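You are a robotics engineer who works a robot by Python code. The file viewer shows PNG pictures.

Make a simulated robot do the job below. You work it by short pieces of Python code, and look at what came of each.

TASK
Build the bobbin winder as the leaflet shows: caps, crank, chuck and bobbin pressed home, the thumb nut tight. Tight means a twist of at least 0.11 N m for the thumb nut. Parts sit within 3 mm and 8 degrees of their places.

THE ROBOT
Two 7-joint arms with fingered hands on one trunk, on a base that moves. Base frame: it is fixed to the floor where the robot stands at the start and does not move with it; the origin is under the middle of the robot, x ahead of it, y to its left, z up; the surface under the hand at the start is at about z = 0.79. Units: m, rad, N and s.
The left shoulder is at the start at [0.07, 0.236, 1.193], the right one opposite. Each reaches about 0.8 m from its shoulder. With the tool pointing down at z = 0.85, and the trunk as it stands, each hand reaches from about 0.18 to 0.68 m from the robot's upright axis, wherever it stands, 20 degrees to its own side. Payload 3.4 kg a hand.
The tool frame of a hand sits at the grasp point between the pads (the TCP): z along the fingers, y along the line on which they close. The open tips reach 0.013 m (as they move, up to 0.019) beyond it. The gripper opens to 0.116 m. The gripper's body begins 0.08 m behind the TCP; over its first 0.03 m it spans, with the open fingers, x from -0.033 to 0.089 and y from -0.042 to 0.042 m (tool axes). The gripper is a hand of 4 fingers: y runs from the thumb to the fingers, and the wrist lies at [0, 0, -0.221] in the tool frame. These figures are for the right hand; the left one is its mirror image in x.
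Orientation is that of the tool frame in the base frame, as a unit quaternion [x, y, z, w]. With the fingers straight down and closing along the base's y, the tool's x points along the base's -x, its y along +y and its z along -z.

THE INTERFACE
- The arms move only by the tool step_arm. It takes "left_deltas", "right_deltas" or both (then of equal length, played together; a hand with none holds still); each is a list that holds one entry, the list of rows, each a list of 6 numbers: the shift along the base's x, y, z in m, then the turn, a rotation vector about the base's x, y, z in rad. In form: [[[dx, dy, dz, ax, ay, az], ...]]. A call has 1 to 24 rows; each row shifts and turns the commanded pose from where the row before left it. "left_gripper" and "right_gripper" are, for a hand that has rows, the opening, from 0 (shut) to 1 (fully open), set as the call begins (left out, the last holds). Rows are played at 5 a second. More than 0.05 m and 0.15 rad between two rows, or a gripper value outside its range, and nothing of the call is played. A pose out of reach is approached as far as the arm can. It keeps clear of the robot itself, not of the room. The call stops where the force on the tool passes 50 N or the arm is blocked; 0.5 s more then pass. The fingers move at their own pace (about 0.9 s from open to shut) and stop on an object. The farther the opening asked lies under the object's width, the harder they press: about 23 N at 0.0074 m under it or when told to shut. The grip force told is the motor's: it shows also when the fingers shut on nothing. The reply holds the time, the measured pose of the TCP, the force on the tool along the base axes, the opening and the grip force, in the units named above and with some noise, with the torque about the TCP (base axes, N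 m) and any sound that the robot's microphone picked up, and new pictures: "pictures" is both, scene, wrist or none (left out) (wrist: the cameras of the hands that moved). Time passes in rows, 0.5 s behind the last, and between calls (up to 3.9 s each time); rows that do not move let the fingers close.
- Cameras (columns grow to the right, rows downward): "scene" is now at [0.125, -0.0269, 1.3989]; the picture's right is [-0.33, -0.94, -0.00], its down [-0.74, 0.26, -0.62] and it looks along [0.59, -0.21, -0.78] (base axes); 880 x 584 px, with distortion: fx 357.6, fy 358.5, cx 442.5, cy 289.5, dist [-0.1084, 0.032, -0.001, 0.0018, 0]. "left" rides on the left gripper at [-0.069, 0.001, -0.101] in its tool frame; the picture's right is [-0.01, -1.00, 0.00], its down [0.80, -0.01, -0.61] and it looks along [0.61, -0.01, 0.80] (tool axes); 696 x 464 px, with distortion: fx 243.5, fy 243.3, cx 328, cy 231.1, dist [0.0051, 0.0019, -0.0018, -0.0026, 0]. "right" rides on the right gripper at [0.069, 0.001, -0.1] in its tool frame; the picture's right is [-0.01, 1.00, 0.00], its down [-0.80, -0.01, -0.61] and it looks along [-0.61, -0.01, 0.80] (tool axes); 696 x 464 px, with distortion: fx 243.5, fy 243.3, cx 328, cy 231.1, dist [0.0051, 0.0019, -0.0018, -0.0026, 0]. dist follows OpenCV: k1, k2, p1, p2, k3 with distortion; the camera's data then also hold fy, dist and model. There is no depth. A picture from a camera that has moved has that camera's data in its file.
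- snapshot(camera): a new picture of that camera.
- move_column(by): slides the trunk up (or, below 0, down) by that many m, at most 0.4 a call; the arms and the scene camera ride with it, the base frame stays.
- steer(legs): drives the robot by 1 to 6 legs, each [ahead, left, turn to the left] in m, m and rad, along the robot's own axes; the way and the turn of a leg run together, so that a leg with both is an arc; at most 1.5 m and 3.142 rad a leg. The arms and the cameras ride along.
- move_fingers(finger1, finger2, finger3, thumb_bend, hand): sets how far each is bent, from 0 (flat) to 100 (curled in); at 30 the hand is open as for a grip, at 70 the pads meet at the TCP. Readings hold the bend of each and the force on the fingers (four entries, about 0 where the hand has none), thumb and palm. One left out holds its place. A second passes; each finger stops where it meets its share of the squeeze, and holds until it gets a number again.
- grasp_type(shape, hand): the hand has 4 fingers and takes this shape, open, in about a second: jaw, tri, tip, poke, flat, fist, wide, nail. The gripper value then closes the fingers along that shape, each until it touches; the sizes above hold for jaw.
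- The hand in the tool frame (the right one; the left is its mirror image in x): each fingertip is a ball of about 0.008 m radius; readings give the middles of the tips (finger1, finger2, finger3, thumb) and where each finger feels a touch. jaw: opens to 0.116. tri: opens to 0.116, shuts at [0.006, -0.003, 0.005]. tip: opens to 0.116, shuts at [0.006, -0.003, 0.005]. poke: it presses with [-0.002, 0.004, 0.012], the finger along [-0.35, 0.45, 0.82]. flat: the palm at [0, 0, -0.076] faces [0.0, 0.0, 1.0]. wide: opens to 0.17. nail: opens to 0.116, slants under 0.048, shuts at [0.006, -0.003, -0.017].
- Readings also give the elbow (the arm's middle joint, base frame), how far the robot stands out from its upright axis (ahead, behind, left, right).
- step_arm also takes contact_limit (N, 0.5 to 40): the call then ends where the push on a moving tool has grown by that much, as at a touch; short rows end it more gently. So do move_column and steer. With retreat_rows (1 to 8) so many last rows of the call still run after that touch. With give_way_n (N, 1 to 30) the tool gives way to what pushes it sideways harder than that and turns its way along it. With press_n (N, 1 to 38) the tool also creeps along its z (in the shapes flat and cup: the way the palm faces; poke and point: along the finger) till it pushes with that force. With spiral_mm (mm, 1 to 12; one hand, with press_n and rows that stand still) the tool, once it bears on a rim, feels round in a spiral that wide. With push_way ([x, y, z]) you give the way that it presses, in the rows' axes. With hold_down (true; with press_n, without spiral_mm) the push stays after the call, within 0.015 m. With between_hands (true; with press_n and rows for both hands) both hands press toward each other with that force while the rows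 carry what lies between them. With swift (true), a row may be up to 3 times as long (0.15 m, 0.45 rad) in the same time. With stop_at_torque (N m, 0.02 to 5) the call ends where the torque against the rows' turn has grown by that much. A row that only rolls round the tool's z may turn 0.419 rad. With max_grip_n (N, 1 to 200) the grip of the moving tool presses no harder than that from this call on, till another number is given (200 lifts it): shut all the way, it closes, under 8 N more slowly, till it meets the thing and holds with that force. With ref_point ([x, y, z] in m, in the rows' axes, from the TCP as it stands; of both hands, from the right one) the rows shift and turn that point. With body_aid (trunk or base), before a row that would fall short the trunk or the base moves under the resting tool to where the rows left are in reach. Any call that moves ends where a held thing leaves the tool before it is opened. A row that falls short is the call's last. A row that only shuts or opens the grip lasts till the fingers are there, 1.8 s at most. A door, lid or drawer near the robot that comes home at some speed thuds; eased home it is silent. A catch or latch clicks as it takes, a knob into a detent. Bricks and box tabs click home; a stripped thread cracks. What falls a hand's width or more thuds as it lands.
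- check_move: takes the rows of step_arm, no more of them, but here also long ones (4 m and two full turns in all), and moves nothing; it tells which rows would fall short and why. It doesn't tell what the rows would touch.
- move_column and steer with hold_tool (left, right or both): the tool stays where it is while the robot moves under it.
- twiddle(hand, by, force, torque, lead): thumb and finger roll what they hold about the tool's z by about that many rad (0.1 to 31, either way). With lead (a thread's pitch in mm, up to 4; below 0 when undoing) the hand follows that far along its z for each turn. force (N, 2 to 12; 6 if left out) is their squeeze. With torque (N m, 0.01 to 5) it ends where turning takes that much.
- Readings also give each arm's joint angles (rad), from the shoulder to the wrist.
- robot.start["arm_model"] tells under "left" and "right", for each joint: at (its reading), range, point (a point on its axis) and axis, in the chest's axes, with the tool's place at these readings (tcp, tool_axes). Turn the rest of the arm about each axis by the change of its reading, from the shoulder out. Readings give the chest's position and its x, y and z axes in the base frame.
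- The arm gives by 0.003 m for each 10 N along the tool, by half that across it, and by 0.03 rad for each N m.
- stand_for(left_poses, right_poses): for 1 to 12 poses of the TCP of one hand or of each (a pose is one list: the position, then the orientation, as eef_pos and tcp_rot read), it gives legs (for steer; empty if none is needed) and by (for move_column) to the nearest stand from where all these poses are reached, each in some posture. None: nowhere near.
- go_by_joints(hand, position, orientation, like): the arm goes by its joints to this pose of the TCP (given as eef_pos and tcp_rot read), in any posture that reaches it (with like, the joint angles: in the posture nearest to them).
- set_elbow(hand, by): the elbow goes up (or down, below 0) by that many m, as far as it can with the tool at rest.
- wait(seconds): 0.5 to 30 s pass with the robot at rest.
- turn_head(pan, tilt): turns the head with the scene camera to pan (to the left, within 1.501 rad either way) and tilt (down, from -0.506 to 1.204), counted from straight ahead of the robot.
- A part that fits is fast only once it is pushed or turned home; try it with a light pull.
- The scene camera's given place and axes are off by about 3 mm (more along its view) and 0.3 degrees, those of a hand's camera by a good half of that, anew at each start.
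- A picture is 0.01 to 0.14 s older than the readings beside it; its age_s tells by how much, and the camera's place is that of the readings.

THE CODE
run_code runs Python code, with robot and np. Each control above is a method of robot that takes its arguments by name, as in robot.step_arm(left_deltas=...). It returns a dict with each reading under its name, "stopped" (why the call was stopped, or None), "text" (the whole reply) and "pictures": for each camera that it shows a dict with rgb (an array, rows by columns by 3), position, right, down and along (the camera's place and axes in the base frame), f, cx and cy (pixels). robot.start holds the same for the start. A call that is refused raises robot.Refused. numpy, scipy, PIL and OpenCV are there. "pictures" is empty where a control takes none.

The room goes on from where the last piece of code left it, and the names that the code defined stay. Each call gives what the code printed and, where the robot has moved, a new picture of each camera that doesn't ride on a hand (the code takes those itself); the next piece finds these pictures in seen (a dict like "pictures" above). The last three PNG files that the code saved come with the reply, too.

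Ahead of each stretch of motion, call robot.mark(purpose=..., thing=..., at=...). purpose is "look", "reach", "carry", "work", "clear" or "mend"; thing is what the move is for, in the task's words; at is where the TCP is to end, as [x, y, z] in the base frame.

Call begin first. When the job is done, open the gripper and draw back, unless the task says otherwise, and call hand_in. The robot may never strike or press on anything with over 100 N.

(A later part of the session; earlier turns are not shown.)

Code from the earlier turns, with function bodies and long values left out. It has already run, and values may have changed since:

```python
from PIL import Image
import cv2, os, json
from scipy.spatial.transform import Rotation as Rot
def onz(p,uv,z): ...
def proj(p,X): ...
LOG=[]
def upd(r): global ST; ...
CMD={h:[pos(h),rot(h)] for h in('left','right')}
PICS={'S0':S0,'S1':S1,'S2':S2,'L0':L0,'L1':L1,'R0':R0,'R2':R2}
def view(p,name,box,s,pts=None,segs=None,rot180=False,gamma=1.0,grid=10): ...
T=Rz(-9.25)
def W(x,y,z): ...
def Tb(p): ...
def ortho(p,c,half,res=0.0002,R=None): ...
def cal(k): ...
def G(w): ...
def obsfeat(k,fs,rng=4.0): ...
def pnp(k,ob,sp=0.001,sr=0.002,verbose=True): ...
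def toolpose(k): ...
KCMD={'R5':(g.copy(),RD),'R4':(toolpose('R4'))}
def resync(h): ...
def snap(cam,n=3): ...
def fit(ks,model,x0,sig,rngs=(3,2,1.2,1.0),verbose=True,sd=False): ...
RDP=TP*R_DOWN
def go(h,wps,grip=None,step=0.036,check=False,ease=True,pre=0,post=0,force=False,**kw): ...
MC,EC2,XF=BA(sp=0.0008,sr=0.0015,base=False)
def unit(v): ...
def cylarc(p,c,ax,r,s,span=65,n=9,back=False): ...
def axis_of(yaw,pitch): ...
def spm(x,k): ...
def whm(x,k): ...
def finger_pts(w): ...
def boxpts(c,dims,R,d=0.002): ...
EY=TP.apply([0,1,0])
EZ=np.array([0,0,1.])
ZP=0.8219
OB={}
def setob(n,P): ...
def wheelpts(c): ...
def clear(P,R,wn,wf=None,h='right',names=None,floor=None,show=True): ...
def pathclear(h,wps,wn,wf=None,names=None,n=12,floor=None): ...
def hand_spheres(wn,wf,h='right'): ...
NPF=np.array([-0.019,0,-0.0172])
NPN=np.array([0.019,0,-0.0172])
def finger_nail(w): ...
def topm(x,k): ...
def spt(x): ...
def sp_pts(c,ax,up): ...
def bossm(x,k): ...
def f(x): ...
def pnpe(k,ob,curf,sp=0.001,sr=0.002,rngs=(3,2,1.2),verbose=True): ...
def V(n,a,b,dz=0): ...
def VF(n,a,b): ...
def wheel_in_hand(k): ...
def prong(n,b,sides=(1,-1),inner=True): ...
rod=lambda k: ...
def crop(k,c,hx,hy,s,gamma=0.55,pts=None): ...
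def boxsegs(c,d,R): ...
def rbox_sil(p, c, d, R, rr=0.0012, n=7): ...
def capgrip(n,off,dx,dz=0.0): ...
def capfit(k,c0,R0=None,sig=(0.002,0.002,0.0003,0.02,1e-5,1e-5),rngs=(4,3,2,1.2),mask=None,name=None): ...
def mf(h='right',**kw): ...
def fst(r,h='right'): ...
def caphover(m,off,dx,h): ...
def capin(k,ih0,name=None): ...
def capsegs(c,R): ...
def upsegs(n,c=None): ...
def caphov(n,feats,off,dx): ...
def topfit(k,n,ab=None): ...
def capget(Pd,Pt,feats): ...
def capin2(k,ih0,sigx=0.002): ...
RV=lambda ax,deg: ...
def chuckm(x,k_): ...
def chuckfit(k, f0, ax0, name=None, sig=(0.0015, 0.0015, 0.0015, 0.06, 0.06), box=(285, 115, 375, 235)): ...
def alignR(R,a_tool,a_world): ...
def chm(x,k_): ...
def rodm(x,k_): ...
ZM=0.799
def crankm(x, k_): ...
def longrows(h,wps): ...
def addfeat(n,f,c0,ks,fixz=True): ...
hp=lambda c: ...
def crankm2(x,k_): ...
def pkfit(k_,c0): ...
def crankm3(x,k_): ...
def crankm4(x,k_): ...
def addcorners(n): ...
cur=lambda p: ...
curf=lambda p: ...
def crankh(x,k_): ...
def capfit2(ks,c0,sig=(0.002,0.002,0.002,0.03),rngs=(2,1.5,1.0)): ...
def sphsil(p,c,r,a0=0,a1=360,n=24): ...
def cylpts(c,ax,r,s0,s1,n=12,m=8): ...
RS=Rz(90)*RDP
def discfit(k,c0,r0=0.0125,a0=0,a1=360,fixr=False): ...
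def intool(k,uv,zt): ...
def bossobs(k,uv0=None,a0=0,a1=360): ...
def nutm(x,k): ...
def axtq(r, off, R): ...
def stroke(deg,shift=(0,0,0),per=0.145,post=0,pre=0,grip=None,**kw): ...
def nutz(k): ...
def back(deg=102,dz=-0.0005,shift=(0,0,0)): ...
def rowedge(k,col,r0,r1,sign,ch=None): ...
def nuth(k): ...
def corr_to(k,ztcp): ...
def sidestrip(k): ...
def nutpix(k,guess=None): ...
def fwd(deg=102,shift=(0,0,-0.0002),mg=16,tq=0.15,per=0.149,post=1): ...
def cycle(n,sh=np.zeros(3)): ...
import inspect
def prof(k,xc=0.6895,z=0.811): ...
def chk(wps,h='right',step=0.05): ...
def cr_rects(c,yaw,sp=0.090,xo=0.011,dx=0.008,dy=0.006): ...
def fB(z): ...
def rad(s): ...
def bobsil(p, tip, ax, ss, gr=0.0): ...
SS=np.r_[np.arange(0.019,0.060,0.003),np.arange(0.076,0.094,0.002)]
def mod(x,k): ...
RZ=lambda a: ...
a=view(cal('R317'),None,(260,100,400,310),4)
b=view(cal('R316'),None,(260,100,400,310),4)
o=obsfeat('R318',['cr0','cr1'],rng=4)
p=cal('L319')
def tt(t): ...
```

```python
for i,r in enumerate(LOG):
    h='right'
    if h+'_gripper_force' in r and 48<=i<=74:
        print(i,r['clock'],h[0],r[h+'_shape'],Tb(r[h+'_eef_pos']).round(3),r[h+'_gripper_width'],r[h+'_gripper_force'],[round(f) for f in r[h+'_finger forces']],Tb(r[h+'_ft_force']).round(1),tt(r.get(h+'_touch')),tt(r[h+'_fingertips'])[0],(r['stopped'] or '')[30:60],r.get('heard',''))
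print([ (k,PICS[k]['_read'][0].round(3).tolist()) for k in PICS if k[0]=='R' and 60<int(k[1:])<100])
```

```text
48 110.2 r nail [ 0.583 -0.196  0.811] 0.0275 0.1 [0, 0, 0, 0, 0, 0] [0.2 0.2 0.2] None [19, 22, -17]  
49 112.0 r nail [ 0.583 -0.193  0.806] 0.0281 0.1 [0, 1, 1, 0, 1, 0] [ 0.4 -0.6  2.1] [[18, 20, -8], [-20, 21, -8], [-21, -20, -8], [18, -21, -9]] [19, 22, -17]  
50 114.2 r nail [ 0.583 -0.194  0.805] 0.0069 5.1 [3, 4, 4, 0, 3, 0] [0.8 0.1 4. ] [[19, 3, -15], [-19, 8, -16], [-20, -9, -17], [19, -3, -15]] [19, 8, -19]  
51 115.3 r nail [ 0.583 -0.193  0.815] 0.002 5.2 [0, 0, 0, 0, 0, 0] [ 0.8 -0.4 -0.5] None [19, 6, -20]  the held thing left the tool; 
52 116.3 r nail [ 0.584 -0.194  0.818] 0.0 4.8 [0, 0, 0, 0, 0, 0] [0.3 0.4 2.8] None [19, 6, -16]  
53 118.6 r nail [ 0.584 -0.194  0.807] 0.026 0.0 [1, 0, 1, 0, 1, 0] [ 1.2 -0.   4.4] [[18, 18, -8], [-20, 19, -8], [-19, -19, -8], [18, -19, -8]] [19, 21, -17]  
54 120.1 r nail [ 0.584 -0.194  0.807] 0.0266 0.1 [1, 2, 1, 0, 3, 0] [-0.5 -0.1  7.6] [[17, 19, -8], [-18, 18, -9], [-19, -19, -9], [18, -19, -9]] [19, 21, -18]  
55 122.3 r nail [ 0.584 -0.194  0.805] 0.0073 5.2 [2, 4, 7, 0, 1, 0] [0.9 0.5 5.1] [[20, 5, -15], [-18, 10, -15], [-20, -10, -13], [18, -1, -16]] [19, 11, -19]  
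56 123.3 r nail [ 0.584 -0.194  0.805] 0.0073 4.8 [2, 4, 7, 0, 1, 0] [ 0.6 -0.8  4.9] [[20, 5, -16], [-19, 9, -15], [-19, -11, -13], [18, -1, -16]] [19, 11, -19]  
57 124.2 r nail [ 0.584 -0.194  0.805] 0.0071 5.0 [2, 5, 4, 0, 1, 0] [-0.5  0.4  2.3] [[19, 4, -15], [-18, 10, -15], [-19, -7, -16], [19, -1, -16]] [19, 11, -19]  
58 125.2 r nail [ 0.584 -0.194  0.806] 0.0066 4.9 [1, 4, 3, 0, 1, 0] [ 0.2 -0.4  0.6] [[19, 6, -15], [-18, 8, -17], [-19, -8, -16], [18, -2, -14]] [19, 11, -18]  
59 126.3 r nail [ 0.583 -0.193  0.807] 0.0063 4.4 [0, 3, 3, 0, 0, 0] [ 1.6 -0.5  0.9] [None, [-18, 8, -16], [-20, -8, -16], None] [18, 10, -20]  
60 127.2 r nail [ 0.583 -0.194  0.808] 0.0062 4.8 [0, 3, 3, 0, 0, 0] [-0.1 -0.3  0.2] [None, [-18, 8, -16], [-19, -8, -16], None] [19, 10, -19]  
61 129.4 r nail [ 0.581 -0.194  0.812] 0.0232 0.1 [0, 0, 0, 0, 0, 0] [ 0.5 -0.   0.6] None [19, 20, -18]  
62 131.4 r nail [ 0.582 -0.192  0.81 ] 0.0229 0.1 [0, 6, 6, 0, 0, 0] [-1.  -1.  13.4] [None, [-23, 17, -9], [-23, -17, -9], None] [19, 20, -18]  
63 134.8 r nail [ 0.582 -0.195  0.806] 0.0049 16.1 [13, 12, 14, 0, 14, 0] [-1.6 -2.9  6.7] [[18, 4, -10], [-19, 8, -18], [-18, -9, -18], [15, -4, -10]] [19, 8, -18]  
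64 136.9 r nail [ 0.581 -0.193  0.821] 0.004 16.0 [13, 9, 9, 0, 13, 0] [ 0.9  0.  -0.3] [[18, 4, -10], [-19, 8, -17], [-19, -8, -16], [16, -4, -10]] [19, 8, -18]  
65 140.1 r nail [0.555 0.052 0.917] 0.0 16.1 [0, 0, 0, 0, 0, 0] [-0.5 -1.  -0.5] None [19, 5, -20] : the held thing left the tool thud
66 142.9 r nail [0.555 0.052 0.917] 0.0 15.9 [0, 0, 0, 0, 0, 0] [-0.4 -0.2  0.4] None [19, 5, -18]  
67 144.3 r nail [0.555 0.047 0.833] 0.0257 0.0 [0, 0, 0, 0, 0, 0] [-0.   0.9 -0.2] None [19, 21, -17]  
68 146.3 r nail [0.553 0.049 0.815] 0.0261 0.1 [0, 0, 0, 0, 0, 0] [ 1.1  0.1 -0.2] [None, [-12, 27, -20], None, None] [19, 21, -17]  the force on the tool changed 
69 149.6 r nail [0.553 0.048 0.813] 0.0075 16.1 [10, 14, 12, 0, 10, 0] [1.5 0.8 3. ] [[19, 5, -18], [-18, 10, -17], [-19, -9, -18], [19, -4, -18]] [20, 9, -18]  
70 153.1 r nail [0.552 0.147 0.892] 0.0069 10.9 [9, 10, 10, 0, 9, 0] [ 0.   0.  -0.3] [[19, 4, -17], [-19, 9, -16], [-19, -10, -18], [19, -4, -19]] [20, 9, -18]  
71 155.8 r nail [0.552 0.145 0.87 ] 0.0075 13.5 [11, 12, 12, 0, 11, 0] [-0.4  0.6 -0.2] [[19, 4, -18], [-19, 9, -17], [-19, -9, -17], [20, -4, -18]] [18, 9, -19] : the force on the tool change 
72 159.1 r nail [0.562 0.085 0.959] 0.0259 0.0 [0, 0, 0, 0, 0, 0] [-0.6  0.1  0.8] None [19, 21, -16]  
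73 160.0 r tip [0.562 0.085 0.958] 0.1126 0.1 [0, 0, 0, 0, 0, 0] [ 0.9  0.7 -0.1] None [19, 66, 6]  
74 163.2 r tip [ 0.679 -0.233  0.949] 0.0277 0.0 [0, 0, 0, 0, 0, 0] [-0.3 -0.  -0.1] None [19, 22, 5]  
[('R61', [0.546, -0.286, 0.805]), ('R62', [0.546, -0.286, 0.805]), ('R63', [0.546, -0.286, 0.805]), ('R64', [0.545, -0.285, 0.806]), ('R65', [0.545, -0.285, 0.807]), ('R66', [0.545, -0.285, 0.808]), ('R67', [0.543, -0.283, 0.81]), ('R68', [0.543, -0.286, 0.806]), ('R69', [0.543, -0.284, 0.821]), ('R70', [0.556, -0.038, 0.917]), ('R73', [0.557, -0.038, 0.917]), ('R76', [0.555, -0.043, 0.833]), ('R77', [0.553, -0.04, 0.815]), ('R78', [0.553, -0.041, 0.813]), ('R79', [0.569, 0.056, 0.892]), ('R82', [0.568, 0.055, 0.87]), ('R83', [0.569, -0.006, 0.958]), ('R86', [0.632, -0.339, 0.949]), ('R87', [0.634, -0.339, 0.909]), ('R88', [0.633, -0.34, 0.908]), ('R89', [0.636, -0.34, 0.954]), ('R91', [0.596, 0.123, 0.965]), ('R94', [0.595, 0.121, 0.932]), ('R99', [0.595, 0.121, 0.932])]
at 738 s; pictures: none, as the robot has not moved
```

```python
for i,r in enumerate(LOG):
    h='right'
    if h+'_gripper_force' in r and r[h+'_shape']=='nail' and i>160 and r.get(h+'_touch') is not None:
        print(i,r['clock'],Tb(r[h+'_eef_pos']).round(3),r[h+'_gripper_width'],r[h+'_gripper_force'],[round(f) for f in r[h+'_finger forces']],tt(r.get(h+'_touch')),tt(r[h+'_fingertips']),r[h+'_bend'])
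ims=[]
for k in('R62','R68','R69','R73','R76','R79'):
    ims.append(view(cal(k),None,(250,130,410,290),3.75,grid=20,gamma=0.7))
Image.fromarray(np.vstack([np.hstack(ims[:3]),np.hstack(ims[3:])])).save('a.png')
print([(k,Tb(PICS[k]['position']).round(2).tolist()) for k in PICS if k[0]=='L'])
```

```text
169 404.9 [ 0.567 -0.102  0.808] 0.0346 0.0 [2, 1, 0, 0, 1, 0] [[20, 24, -9], [-17, 24, -8], [-16, -24, -8], [21, -24, -8]] [[19, 24, -17], [-19, 25, -17], [-18, -24, -17], [19, -26, -17]] [62.0, 62.0, 62.0, 48.0]
170 407.2 [ 0.567 -0.104  0.807] 0.0045 5.4 [0, 4, 4, 0, 0, 0] [None, [-19, 10, -12], [-21, -13, -11], None] [[19, 7, -19], [-19, 15, -18], [-19, -16, -17], [19, -6, -18]] [76.0, 71.0, 71.0, 54.0]
171 408.3 [ 0.568 -0.103  0.823] 0.004 4.7 [0, 4, 4, 0, 0, 0] [None, [-18, 12, -11], [-22, -12, -12], None] [[19, 7, -19], [-19, 15, -18], [-19, -16, -18], [19, -6, -18]] [76.0, 71.0, 71.0, 54.0]
172 410.6 [0.555 0.058 0.847] 0.004 5.3 [0, 5, 4, 0, 0, 0] [None, [-19, 12, -10], [-21, -12, -11], None] [[19, 7, -19], [-19, 15, -18], [-19, -16, -18], [19, -6, -18]] [76.0, 71.0, 71.0, 54.0]
173 412.7 [0.554 0.056 0.837] 0.0039 6.6 [0, 5, 4, 0, 0, 0] [None, [-20, 11, -12], [-21, -11, -10], None] [[19, 7, -19], [-18, 14, -18], [-19, -16, -18], [19, -6, -18]] [76.0, 71.0, 71.0, 54.0]
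174 414.1 [0.552 0.055 0.827] 0.0039 4.7 [0, 5, 5, 0, 0, 0] [None, [-19, 11, -11], [-22, -11, -11], None] [[19, 7, -19], [-18, 14, -18], [-19, -16, -18], [19, -6, -18]] [76.0, 71.0, 71.0, 54.0]
178 421.1 [ 0.623 -0.079  0.807] 0.0321 0.1 [0, 1, 1, 0, 1, 0] [[18, 23, -9], [-20, 23, -8], [-19, -21, -8], [19, -23, -8]] [[18, 24, -17], [-18, 24, -17], [-19, -24, -18], [19, -24, -18]] [62.0, 63.0, 63.0, 48.0]
179 423.4 [ 0.623 -0.079  0.806] 0.0032 5.0 [0, 4, 4, 0, 0, 0] [None, [-22, 11, -10], [-19, -12, -12], None] [[19, 7, -18], [-19, 15, -18], [-20, -15, -18], [18, -6, -18]] [76.0, 71.0, 71.0, 55.0]
180 424.4 [ 0.624 -0.079  0.823] 0.0036 5.0 [0, 4, 4, 0, 0, 0] [None, [-21, 11, -11], [-19, -13, -11], None] [[19, 7, -18], [-19, 15, -18], [-20, -15, -18], [18, -6, -18]] [76.0, 71.0, 71.0, 55.0]
181 426.5 [0.555 0.058 0.844] 0.0036 4.9 [0, 4, 4, 0, 0, 0] [None, [-21, 10, -11], [-19, -12, -11], None] [[19, 7, -18], [-19, 15, -18], [-20, -15, -18], [18, -6, -18]] [76.0, 71.0, 71.0, 55.0]
182 428.0 [0.554 0.058 0.838] 0.0033 4.8 [0, 4, 4, 0, 0, 0] [None, [-21, 12, -11], [-19, -12, -11], None] [[19, 7, -18], [-19, 14, -19], [-20, -15, -18], [18, -6, -18]] [76.0, 71.0, 71.0, 55.0]
183 429.1 [0.554 0.056 0.832] 0.0033 4.8 [0, 4, 4, 0, 0, 0] [None, [-21, 11, -11], [-19, -11, -11], None] [[19, 7, -18], [-19, 14, -19], [-20, -15, -18], [18, -6, -18]] [76.0, 71.0, 71.0, 55.0]
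251 691.2 [ 0.605 -0.185  0.81 ] 0.043 0.0 [0, 0, 0, 0, 0, 0] [None, [-18, 26, -5], None, None] [[19, 27, -15], [-18, 27, -15], [-19, -27, -15], [20, -28, -15]] [60.0, 60.0, 60.0, 48.0]
252 692.2 [ 0.605 -0.185  0.81 ] 0.042 0.1 [1, 0, 0, 0, 1, 0] [[19, 25, -6], None, [-18, -26, -6], [18, -26, -6]] [[19, 27, -15], [-19, 26, -16], [-19, -27, -15], [20, -28, -15]] [60.0, 60.0, 60.0, 48.0]
253 694.3 [ 0.605 -0.186  0.808] 0.0163 4.8 [2, 0, 0, 0, 3, 0] [[18, 18, -10], None, None, [20, -19, -10]] [[19, 21, -18], [-19, 6, -17], [-20, -6, -17], [19, -20, -18]] [66.0, 76.0, 75.0, 48.0]
254 695.4 [ 0.605 -0.186  0.821] 0.0163 4.8 [5, 0, 0, 0, 5, 0] [[17, 19, -9], None, None, [21, -18, -9]] [[19, 21, -17], [-19, 6, -18], [-19, -7, -18], [20, -20, -18]] [65.0, 77.0, 76.0, 48.0]
255 698.8 [0.596 0.044 0.888] 0.0063 0.0 [0, 0, 0, 0, 2, 0] [None, None, None, [21, -13, -8]] [[18, 14, -17], [-19, 6, -16], [-19, -6, -16], [19, -15, -17]] [72.0, 76.0, 75.0, 48.0]
256 699.6 [0.595 0.044 0.888] 0.0059 5.1 [0, 0, 0, 0, 2, 0] [None, None, None, [20, -12, -10]] [[20, 5, -19], [-19, 6, -17], [-19, -6, -16], [19, -14, -18]] [77.0, 76.0, 76.0, 48.0]
[('L0', [0.58, 0.12, 1.16]), ('L1', [0.46, 0.48, 1.12]), ('L15', [0.46, 0.48, 1.12]), ('L18', [0.46, 0.48, 1.12]), ('L22', [0.46, 0.48, 1.12]), ('L25', [0.46, 0.48, 1.12]), ('L28', [0.46, 0.48, 1.12]), ('L32', [0.46, 0.48, 1.12]), ('L35', [0.46, 0.48, 1.12]), ('L39', [0.46, 0.48, 1.12]), ('L42', [0.46, 0.48, 1.12]), ('L45', [0.46, 0.48, 1.12]), ('L71', [0.46, 0.48, 1.12]), ('L74', [0.46, 0.48, 1.12]), ('L80', [0.46, 0.48, 1.12]), ('L85', [0.46, 0.48, 1.12]), ('L92', [0.45, 0.48, 1.12]), ('L95', [0.45, 0.48, 1.12]), ('L98', [0.45, 0.48, 1.12]), ('L102', [0.45, 0.48, 1.12]), ('L113', [0.46, 0.48, 1.12]), ('L116', [0.46, 0.48, 1.12]), ('L122', [0.45, 0.48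, 1.12]), ('L128', [0.45, 0.48, 1.12]), ('L130', [0.45, 0.48, 1.12]), ('L134', [0.45, 0.48, 1.12]), ('L138', [0.46, 0.48, 1.12]), ('L150', [0.45, 0.48, 1.12]), ('L154', [0.45, 0.48, 1.12]), ('L158', [0.45, 0.48, 1.12]), ('L160', [0.45, 0.48, 1.12]), ('L162', [0.45, 0.48, 1.12]), ('L164', [0.45, 0.48, 1.12]), ('L167', [0.46, 0.48, 1.12]), ('L170', [0.46, 0.48, 1.12]), ('L174', [0.45, 0.48, 1.12]), ('L177', [0.45, 0.48, 1.12]), ('L179', [0.45, 0.48, 1.12]), ('L180', [0.7, 0.22, 1.0]), ('L182', [0.68, 0.22, 1.0]), ('L185', [0.67, 0.22, 1.0]), ('L188', [0.67, 0.22, 1.0]), ('L190', [0.68, 0.22, 1.0]), ('L192', [0.69, 0.22, 1.0]), ('L193', [0.57, 0.27, 1.09]), ('L195', [0.64, 0.22, 1.07]), ('L197', [0.64, 0.22, 1.01]), ('L199', [0.64, 0.22, 1.01]), ('L201', [0.64, 0.22, 1.02]), ('L203', [0.64, 0.22, 1.02]), ('L205', [0.64, 0.22, 1.01]), ('L207', [0.64, 0.22, 1.01]), ('L209', [0.56, 0.27, 1.03]), ('L211', [0.56, 0.27, 0.99]), ('L213', [0.56, 0.27, 0.99]), ('L217', [0.48, 0.43, 1.1]), ('L235', [0.48, 0.43, 1.1]), ('L271', [0.48, 0.43, 1.1]), ('L290', [0.48, 0.43, 1.1]), ('L293', [0.48, 0.43, 1.1]), ('L305', [0.48, 0.43, 1.1]), ('L309', [0.48, 0.43, 1.1]), ('L313', [0.48, 0.43, 1.1]), ('L319', [0.48, 0.43, 1.1])]
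at 738 s; pictures: a.png
```

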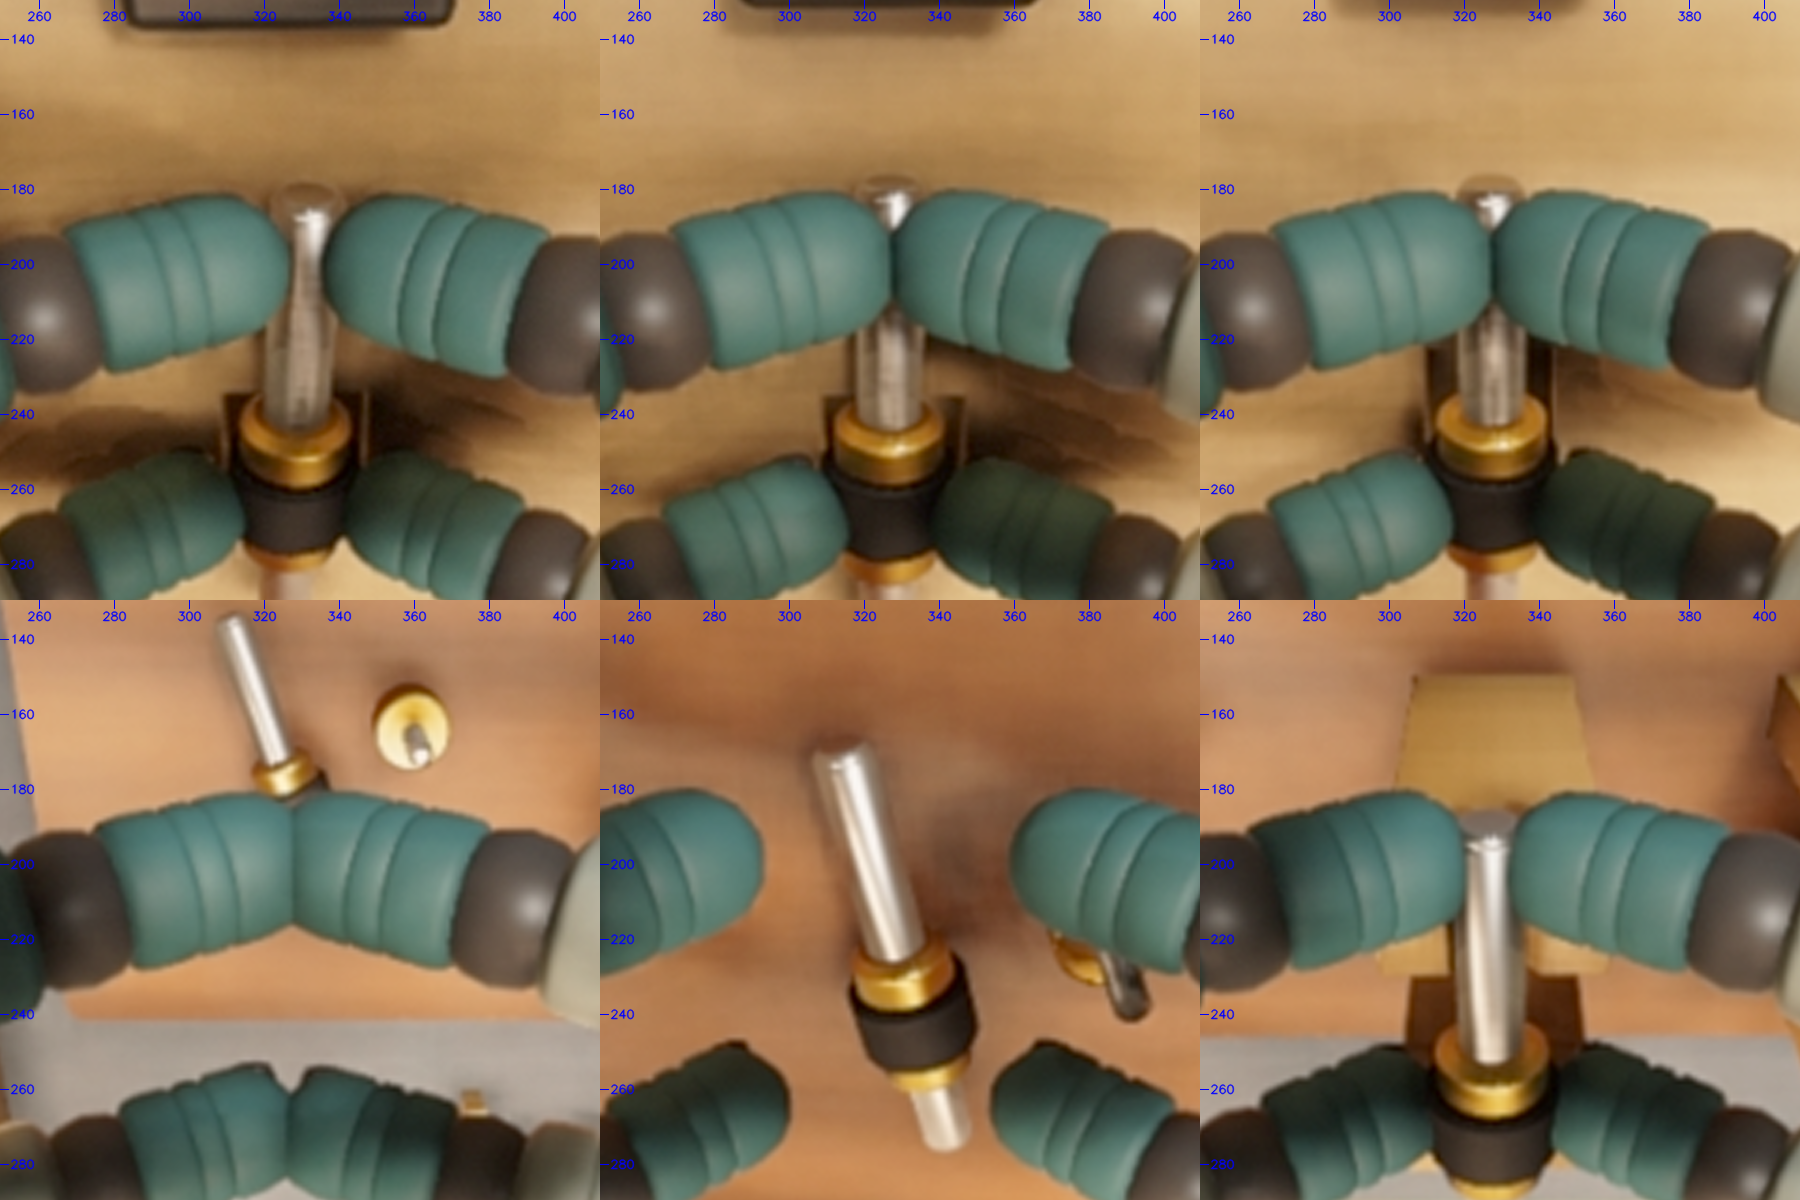

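```python
ims=[]
for k in('L209','L193','L1'):
    im,Gd=ortho(cal(k),W(0.68,0.25,ZM),(0.12,0.15),0.0004);im=im.astype(np.uint8).copy()
    for y in np.arange(0.12,0.39,0.02):
        c=int(round((0.40-y)/0.0004));cv2.line(im,(c,0),(c,15),(0,0,255),1);cv2.putText(im,f'{y*1000:.0f}',(c-12,28),0,0.4,(0,0,255),1)
    for x in np.arange(0.58,0.79,0.02):
        c=int(round((0.80-x)/0.0004));cv2.line(im,(0,c),(15,c),(0,0,255),1);cv2.putText(im,f'{x*1000:.0f}',(18,c+4),0,0.4,(0,0,255),1)
    ims.append(im)
Image.fromarray(np.vstack([np.hstack(ims[:2]),np.hstack([ims[2],ims[2]*0])])).save('a.png')
PL=Tb(OB['plate'].data) if False else np.array([Tb(q) for q in OB['plate'].data]);print(PL.min(0),PL.max(0))
def lean(R,deg,ax=None): return Rot.from_rotvec(np.radians(deg)*(EY if ax is None else ax))*R
print(Tb(lean(RS,8).apply([0,0,-1])))
for nm,P_,R_ in(('cage',W(0.665,0.24,0.815),RZ(86)),('cage lean',W(0.665,0.24,0.815),lean(RZ(86),8)),('end',W(0.69,0.285,0.815),RZ(86)),('nail',W(0.69,0.255,0.791),RZ(86))):
    print(nm,chk([(W(0.66,0.15,0.93),RZ(80)),(P_+0.06*EZ,R_),(P_,R_)])[:600].split('right fingertips')[0])
ps=[(W(0.665,0.24,0.815),lean(RZ(86),8)),(W(0.69,0.285,0.815),RZ(86)),(W(0.69,0.255,0.791),RZ(86)),(W(0.69,0.255,0.93),RZ(86)),(W(0.44,0.147,0.877),RZ(180))]
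print(robot.stand_for(right_poses=[list(map(float,np.r_[a,b.as_quat()])) for a,b in ps])['text'])
print(robot.stand_for(right_poses=[list(map(float,np.r_[a,b.as_quat()])) for a,b in ps[:4]])['text'])
```

```text
[ 0.5018 -0.0103  0.799 ] [0.6232 0.3003 0.8219]
[0.1392 0.0006 0.9903]
cage right hand would fall short: row 2, 3 (row 2: the arm is stretched; short by 0.018 m and 0.017 rad; no clear posture reaches the last pose from here; it does with the base 0.1 m ahead and 0.0 to the left; it does with the tool turned by [-0.122, -0.506, 0.0] rad about the base axes; with body_aid the robot looks for a place from which the rows are in reach)

cage lean right hand would fall short: row 2, 3 (row 2: the arm is stretched; short by 0.043 m and 0.07 rad; no clear posture reaches the last pose from here; it does with the base 0.1 m ahead and 0.0 to the left; it does with the tool turned by [0.279, -0.436, -0.052] rad about the base axes; with body_aid the robot looks for a place from which the rows are in reach)

end right hand would fall short: row 2, 3 (row 2: the arm is stretched; short by 0.077 m and 0.052 rad; no clear posture reaches the last pose from here; it does with the base 0.2 m ahead and 0.0 to the left; with body_aid the robot looks for a place from which the rows are in reach)

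nail right hand would fall short: row 2, 3 (row 2: the arm is stretched; short by 0.061 m and 0.052 rad; no clear posture reaches the last pose from here; it does with the base 0.1 m ahead and 0.0 to the left and the trunk moved by -0.15; with body_aid the robot looks for a place from which the rows are in reach)

legs: [[0.15, 0.375, 0.0], [0.0, 0.0, 0.262]]
by: 0.0
legs: [[0.075, 0.15, 0.0], [0.0, 0.0, 0.262]]
by: -0.1
at 738 s; pictures: scene, a.png
```

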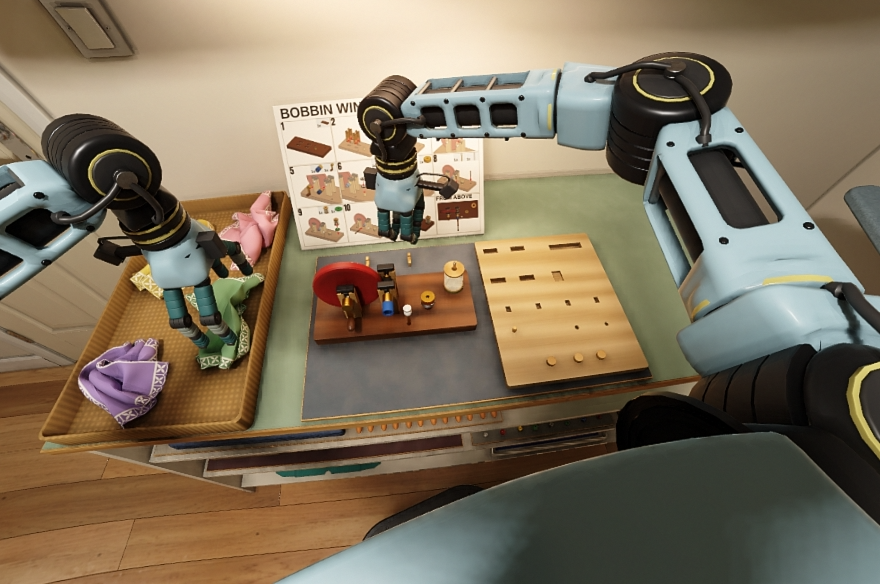

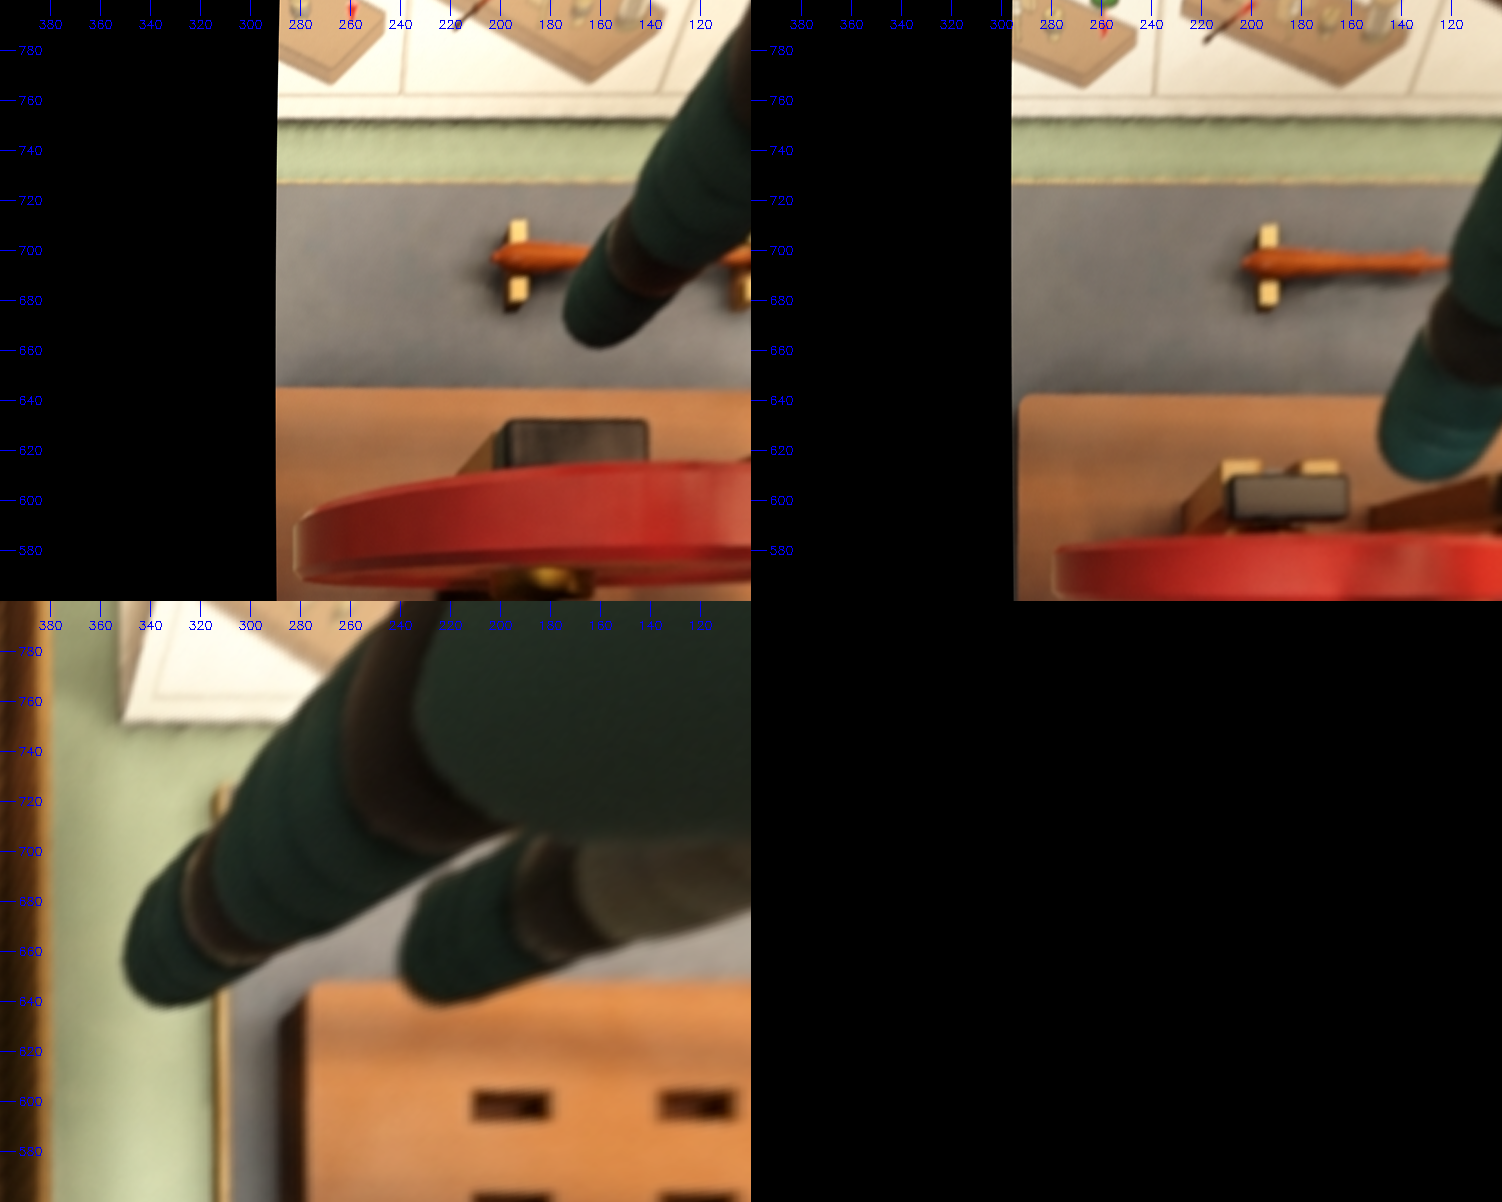

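```python
hd=0.135+np.radians(9.25)
d=np.array([-0.002,0.24]);leg=[float(d[0]*np.cos(hd)+d[1]*np.sin(hd)),float(-d[0]*np.sin(hd)+d[1]*np.cos(hd)),0.0];print(leg)
setob('plate',np.array([W(x,y,ZP) for x in np.r_[np.arange(0.503,0.636,0.004),0.636] for y in np.r_[np.arange(-0.01,0.29,0.004),0.29]]))
setob('leaf',np.array([W(0.752+0.25*(z-0.8),y,z) for y in np.arange(-0.1,0.35,0.006) for z in np.arange(0.8,1.1,0.006)]))
robot.mark(purpose='mend',thing='bobbin',at=CMD['right'][0].tolist())
r=upd(robot.steer(legs=[leg],hold_tool='both'))
print(r['text'])
```

```text
[0.06819607759912351, 0.2301158295295965, 0.0]
clock: 743.2
left_eef_pos: [0.5318, 0.2747, 1.0004]
left_tcp_rot: [-0.646, 0.764, 0.0, 0.0]
left_ft_force: [-0.2, 0.3, -0.5]
left_torque: [0.02, -0.01, 0.02]
left_gripper_width: 0.097
left_gripper_force: 0.0
left_shape: jaw
left_bend: [37.0, 37.0, 37.0, 36.0]
left_finger forces: [0.0, 0.1, 0.0, 0.0, 0.0, 0.1]
left_fingertips: [[-0.0194, 0.0569, 0.0051], [0.0195, 0.0548, 0.0047], [0.0191, -0.0565, 0.0053], [-0.019, -0.0553, 0.0046]]
left_joint angles: [1.513, -0.026, -1.415, 1.433, -1.653, 1.714, 1.147]
left_elbow: [0.421, 0.5585, 1.1788]
right_eef_pos: [0.6421, 0.0028, 0.9437]
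right_tcp_rot: [-0.5, 0.866, 0.002, 0.003]
right_ft_force: [0.5, 0.7, -0.8]
right_torque: [0.02, 0.0, -0.02]
right_gripper_width: 0.0
right_gripper_force: 7.4
right_shape: jaw
right_bend: [72.0, 71.0, 72.0, 70.0]
right_finger forces: [0.0, 0.0, 0.0, 0.1, 0.1, 0.0]
right_fingertips: [[0.0195, 0.0047, 0.0042], [-0.0185, 0.0051, 0.004], [-0.0192, -0.0046, 0.0041], [0.0186, -0.0055, 0.0035]]
right_joint angles: [1.854, 1.19, -1.995, 1.653, -1.482, 1.395, 1.094]
right_elbow: [0.3706, -0.1347, 1.2153]
trunk travel left (down, up): [-0.698, 0.242]
robot x, y, heading: [0.1142, 0.3129, 0.139]
stands out: [0.536, 0.263, 0.288, 0.549]
chest position: [0.1154, 0.3132, 1.1905]
chest axes: [[0.9906, 0.1367, -0.0032], [-0.1367, 0.9906, 0.0018], [0.0034, -0.0013, 1.0]]
head pan, tilt: [-0.421, 0.949]
at 743 s; pictures: scene
```

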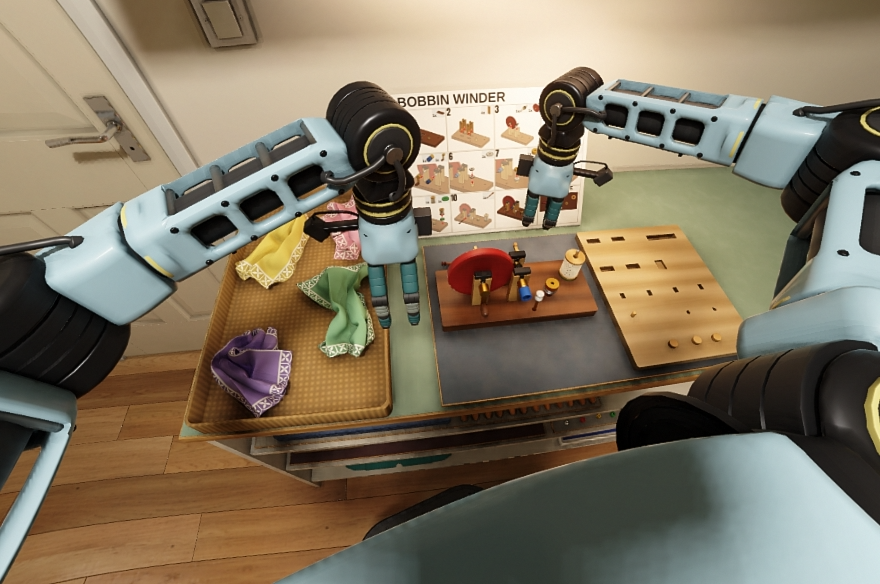

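```python
resync('right');resync('left')
print(Tb(CMD['right'][0]),Tb(CMD['left'][0]))
Rc=lean(RZ(86),6)
wps=[(W(0.672,0.17,0.925),lean(RZ(82),3)),(W(0.672,0.238,0.875),Rc),(W(0.669,0.24,0.85),Rc,0.02)]
print(pathclear('right',wps,0.022,n=15))
for P_,R_ in((W(0.664,0.24,0.816),Rc),(W(0.688,0.278,0.816),RZ(90))):
    print(clear(P_,R_,0.0,floor=ZM))
print(chk(wps+[(W(0.664,0.24,0.816),Rc),(W(0.688,0.278,0.816),RZ(90)),(W(0.688,0.25,0.87),RZ(90)),(W(0.688,0.25,0.79),RZ(90)),(W(0.68,0.24,0.93),RZ(90)),(W(0.56,0.12,0.95),RZ(135)),(W(0.44,0.147,0.93),RZ(180)),(W(0.44,0.147,0.877),RZ(180)),(W(0.48,0.147,0.877),RZ(180))])[:500])
```

```text
[0.634  0.1054 0.9443] [0.4804 0.3566 1.0005]
{}
{'plate': 0.2, 'cradle': 13.3, 'floor': 3.1}
{'floor': 4.0}
every row is in reach
right fingertips at the last pose, as now bent (base frame): [[0.516, 0.063, 0.872], [0.478, 0.068, 0.872], [0.479, 0.077, 0.872], [0.517, 0.073, 0.872]]
at 743 s; pictures: scene
```

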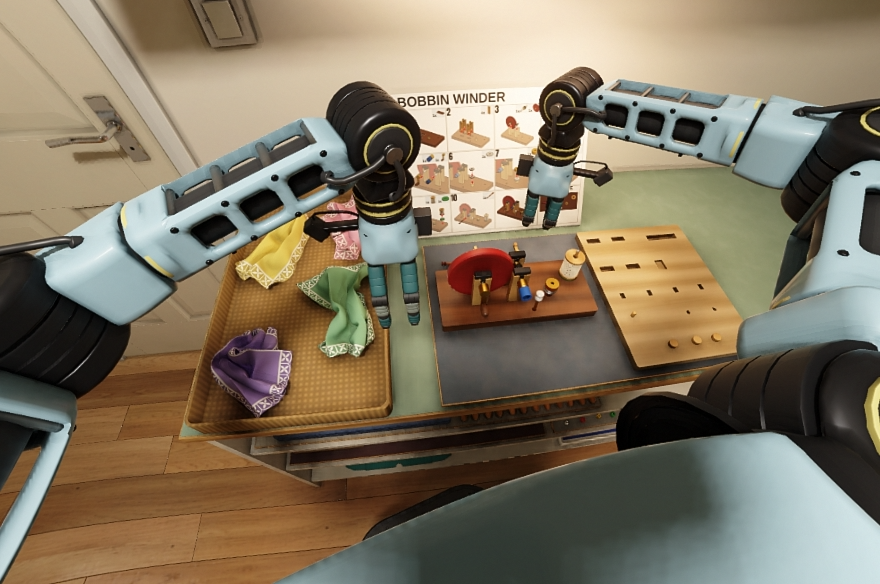

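```python
Rc=lean(RZ(86),9)
wps=[(W(0.672,0.17,0.925),lean(RZ(82),4)),(W(0.675,0.238,0.875),Rc),(W(0.670,0.24,0.845),Rc,0.02)]
print(pathclear('right',wps,0.018,n=15),clear(W(0.664,0.24,0.816),Rc,0.0,floor=ZM))
robot.mark(purpose='mend',thing='bobbin',at=wps[-1][0].tolist())
r=go('right',wps,grip=G(0.018),post=1);fst(r)
kR=snap('right',4);kL=snap('left',3);print(kR,kL)
Image.fromarray(PICS[kR]['rgb'].astype(np.uint8)).save('b.png')
view(cal(kR),'a.png',(250,60,410,290),5,pts=[XF[f'cr{i}'] for i in range(4)])
```

```text
{} {'plate': 1.1, 'cradle': 13.2, 'floor': 2.6}
[746.4] r cmd=[0.67  0.24  0.845] read-cmd=[-0.9  3.1 -0.8] cam-cmd=[ 1.3  2.1 -0.6] rot=[-0. -0.  0.] F'=[-0.5  0.6 -0.3] Tq'=[-0.04  0.01  0.02] w=0.0175 ff=[0.0, 0.1, 0.0, 0.0, 0.1, 0.0] stop=None
[746.4] jaw w=0.0175 gf=0.1 bend=[64.0, 64.0, 64.0, 64.0] ff=[0.0, 0.1, 0.0, 0.0, 0.1, 0.0] F'=[-0.5  0.6 -0.3] tips=[[19.4, 15.9, 5.3], [-18.6, 16.2, 5.0], [-19.4, -16.9, 3.9], [18.7, -17.4, 5.1]] touch=None
R321 L322
at 746 s; pictures: scene, b.png, a.png
```

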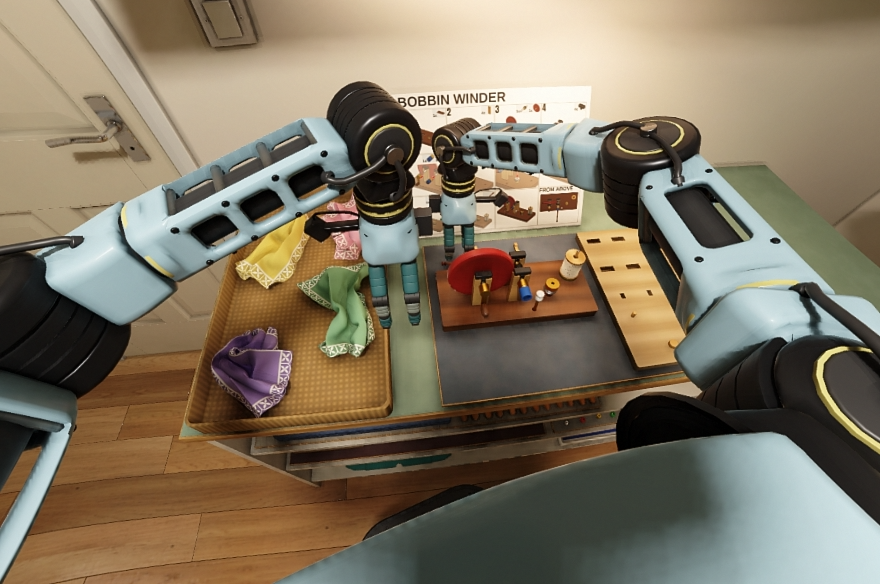

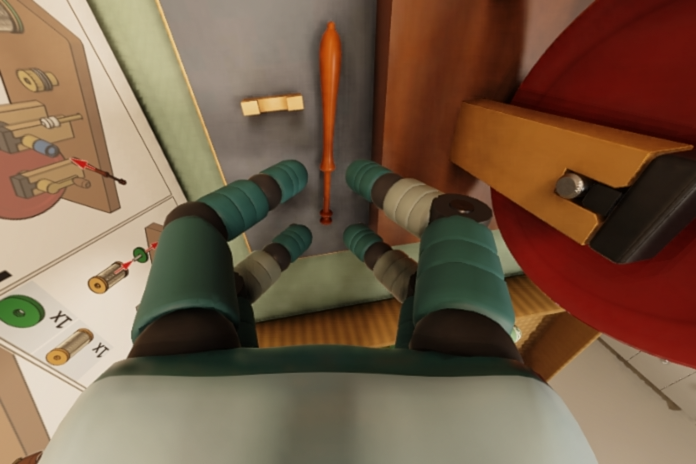

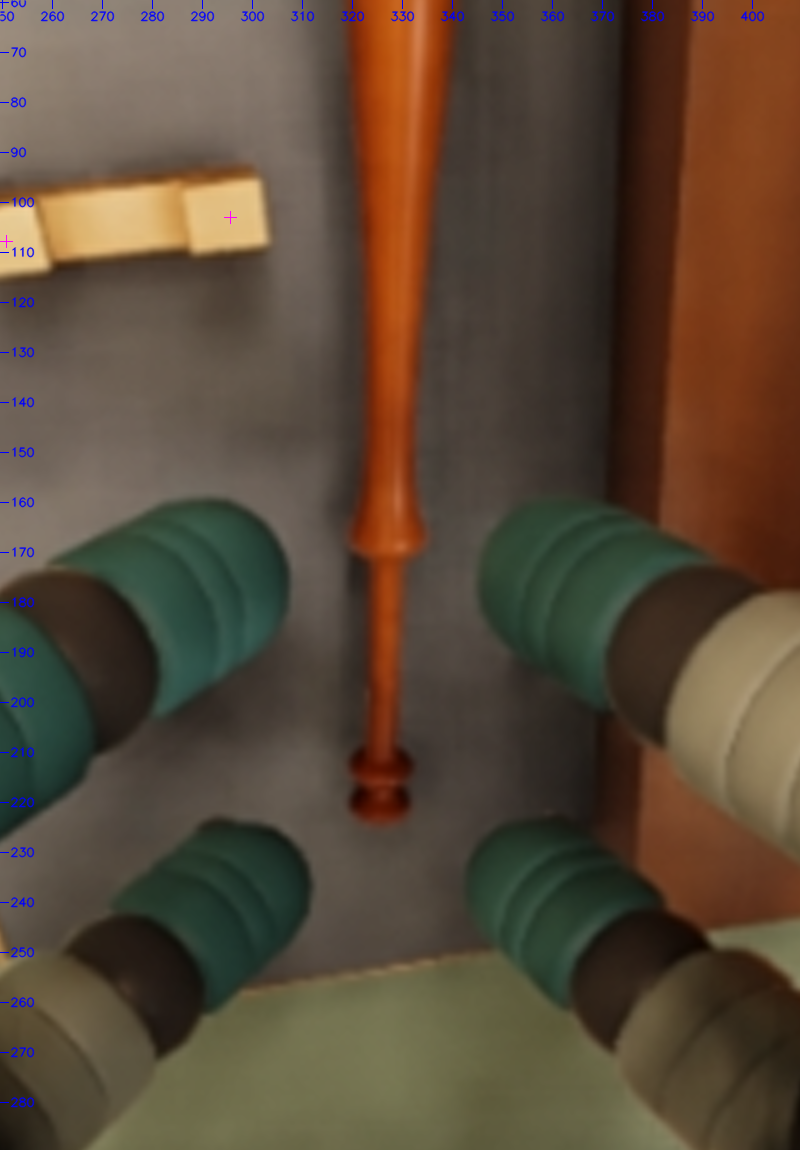

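```python
k='R321';o=obsfeat(k,['cr2','cr3'],rng=3);print(o);pnp(k,o,sp=0.002)
p=cal(k)
def bobfit(ks,x0,ss=SS,verbose=True):
    # x: tip x', tip y', tip z, heading of tip->knob from +y' toward +x', pitch
    def mod_(x,k):
        ax=T.apply([np.sin(x[3])*np.cos(x[4]),np.cos(x[3])*np.cos(x[4]),np.sin(x[4])]);return bobsil(cal(k),W(*x[:3]),ax,ss,-0.0003)
    return fit(ks,mod_,x0,[0.002,0.0002,0.0002,0.05,0.001],rngs=(3,1.5,1.0),verbose=verbose),mod_
for n,uv,z in(('tip',(331.5,20.5),0.805),('collar',(327.3,166.8),0.8044),('disc',(326,213),0.804),('knob',(325.5,220),0.804)): print(n,Tb(onz(p,uv,z)).round(4))
for uv in((387,65),(382.5,150),(377.5,230)): print('plate top edge',Tb(onz(p,uv,ZP)).round(4))
for uv in((375,65),(372,150),(368.5,225)): print('plate foot',Tb(onz(p,uv,ZM)).round(4))
for uv in((300,258.3),(345,250.5)): print('mat edge',Tb(onz(p,uv,ZM)).round(4))
x,md=bobfit([k],[0.657,0.1655,0.805,0.09,-0.009]);print(x,np.degrees(x[3]));XB2=x
P,Rr=toolpose(k);print('tool',Tb(P).round(4),Tb(P-KCMD[k][0]).round(4),np.degrees(Tb((Rr*Rc.inv()).as_rotvec())).round(2))
view(p,'a.png',(270,10,400,240),4.5,pts=md(x,k)[0][::2])
```

```text
{'cr2': array([294.7573, 102.851 ]), 'cr3': array([249.7704, 107.792 ])}
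R321 pnp shift T-frame mm [-0.43  0.06  0.03] deg [ 0.  0. -0.] {'cr2': [0.0, 0.0], 'cr3': [-0.0, -0.0]}
tip [0.6568 0.1661 0.805 ]
collar [0.6639 0.2334 0.8044]
disc [0.6673 0.2669 0.804 ]
knob [0.6681 0.2727 0.804 ]
plate top edge [0.636  0.1833 0.8219]
plate top edge [0.6356 0.2208 0.8219]
plate top edge [0.6356 0.2746 0.8219]
plate foot [0.6341 0.1844 0.799 ]
plate foot [0.6341 0.2285 0.799 ]
plate foot [0.6347 0.2867 0.799 ]
mat edge [0.6913 0.3098 0.799 ]
mat edge [0.654  0.3091 0.799 ]
med res px 0.27 n 46 sd 
[ 0.6572  0.1655  0.805   0.0993 -0.009 ] 5.6879333795288325
tool [0.6709 0.2422 0.8444] [ 0.0009  0.0022 -0.0006] [-0.04 -0.    0.04]
at 746 s; pictures: a.png
```

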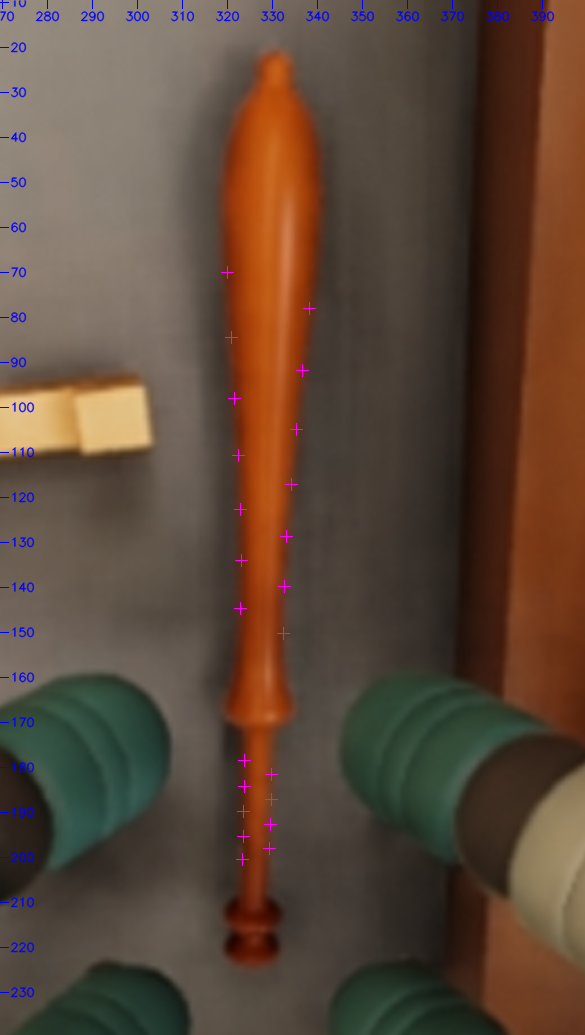

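```python
a=np.radians(5.8);AXB=T.apply([np.sin(a),np.cos(a),-0.009]);TIP=W(0.657,0.166,0.8051)
Rc=Rot.from_rotvec(np.radians(9)*unit(AXB*[1,1,0]))*RZ(90-5.8)
zt=Rc.apply([0,0,1]);Pc=TIP+AXB*0.075-0.011*zt;off=toolpose('R321')[0]-KCMD['R321'][0]
print(Tb(Pc),clear(Pc,Rc,-0.004,floor=ZM),clear(Pc-0.006*zt,Rc,-0.004,floor=ZM))
robot.mark(purpose='mend',thing='bobbin',at=Pc.tolist())
r=go('right',[(Pc-off-0.014*zt,Rc,0.008),(Pc-off-0.006*zt,Rc,0.004)],grip=0,max_grip_n=5,post=1,contact_limit=3);fst(r)
kR=snap('right',4);print(kR);o=obsfeat(kR,['cr2','cr3'],rng=4);print(o);pnp(kR,o,sp=0.002)
P,Rr=toolpose(kR);print([(Rr.inv().apply(TIP+AXB*s-P)*1000).round(1) for s in(0.056,0.094)])
view(cal(kR),'a.png',(240,10,420,270),4,pts=[TIP+AXB*s for s in(0,0.03,0.067,0.101,0.107)])
```

```text
[0.6663 0.2404 0.8153] {'plate': 2.2, 'cradle': 13.4, 'floor': 2.4} {'plate': 6.0, 'cradle': 14.7, 'floor': 8.3}
[748.2] r cmd=[0.6664 0.2382 0.8218] read-cmd=[-0.6  2.5 -1.4] cam-cmd=[ 1.1  1.8 -0.2] rot=[-0.2  0.1  0.2] F'=[-0.6  0.1  0.8] Tq'=[-0.04 -0.02  0.02] w=0.0 ff=[0.1, 0.0, 0.1, 0.0, 0.0, 0.1] stop=None
[748.2] jaw w=0.0 gf=4.8 bend=[71.0, 71.0, 70.0, 70.0] ff=[0.1, 0.0, 0.1, 0.0, 0.0, 0.1] F'=[-0.6  0.1  0.8] tips=[[18.6, 6.6, 5.4], [-19.0, 5.8, 5.3], [-19.5, -7.4, 3.5], [18.7, -4.8, 5.0]] touch=None
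R323
{'cr2': array([286.1352, 119.3116]), 'cr3': array([233.4966, 127.0069])}
R323 pnp shift T-frame mm [-0.41  0.37 -0.29] deg [ 0.  0. -0.] {'cr2': [-0.0, 0.0], 'cr3': [0.0, -0.0]}
[array([18.9, -0. , 16.9]), array([-19.1,  -0.4,  17.1])]
at 748 s; pictures: scene, a.png
```

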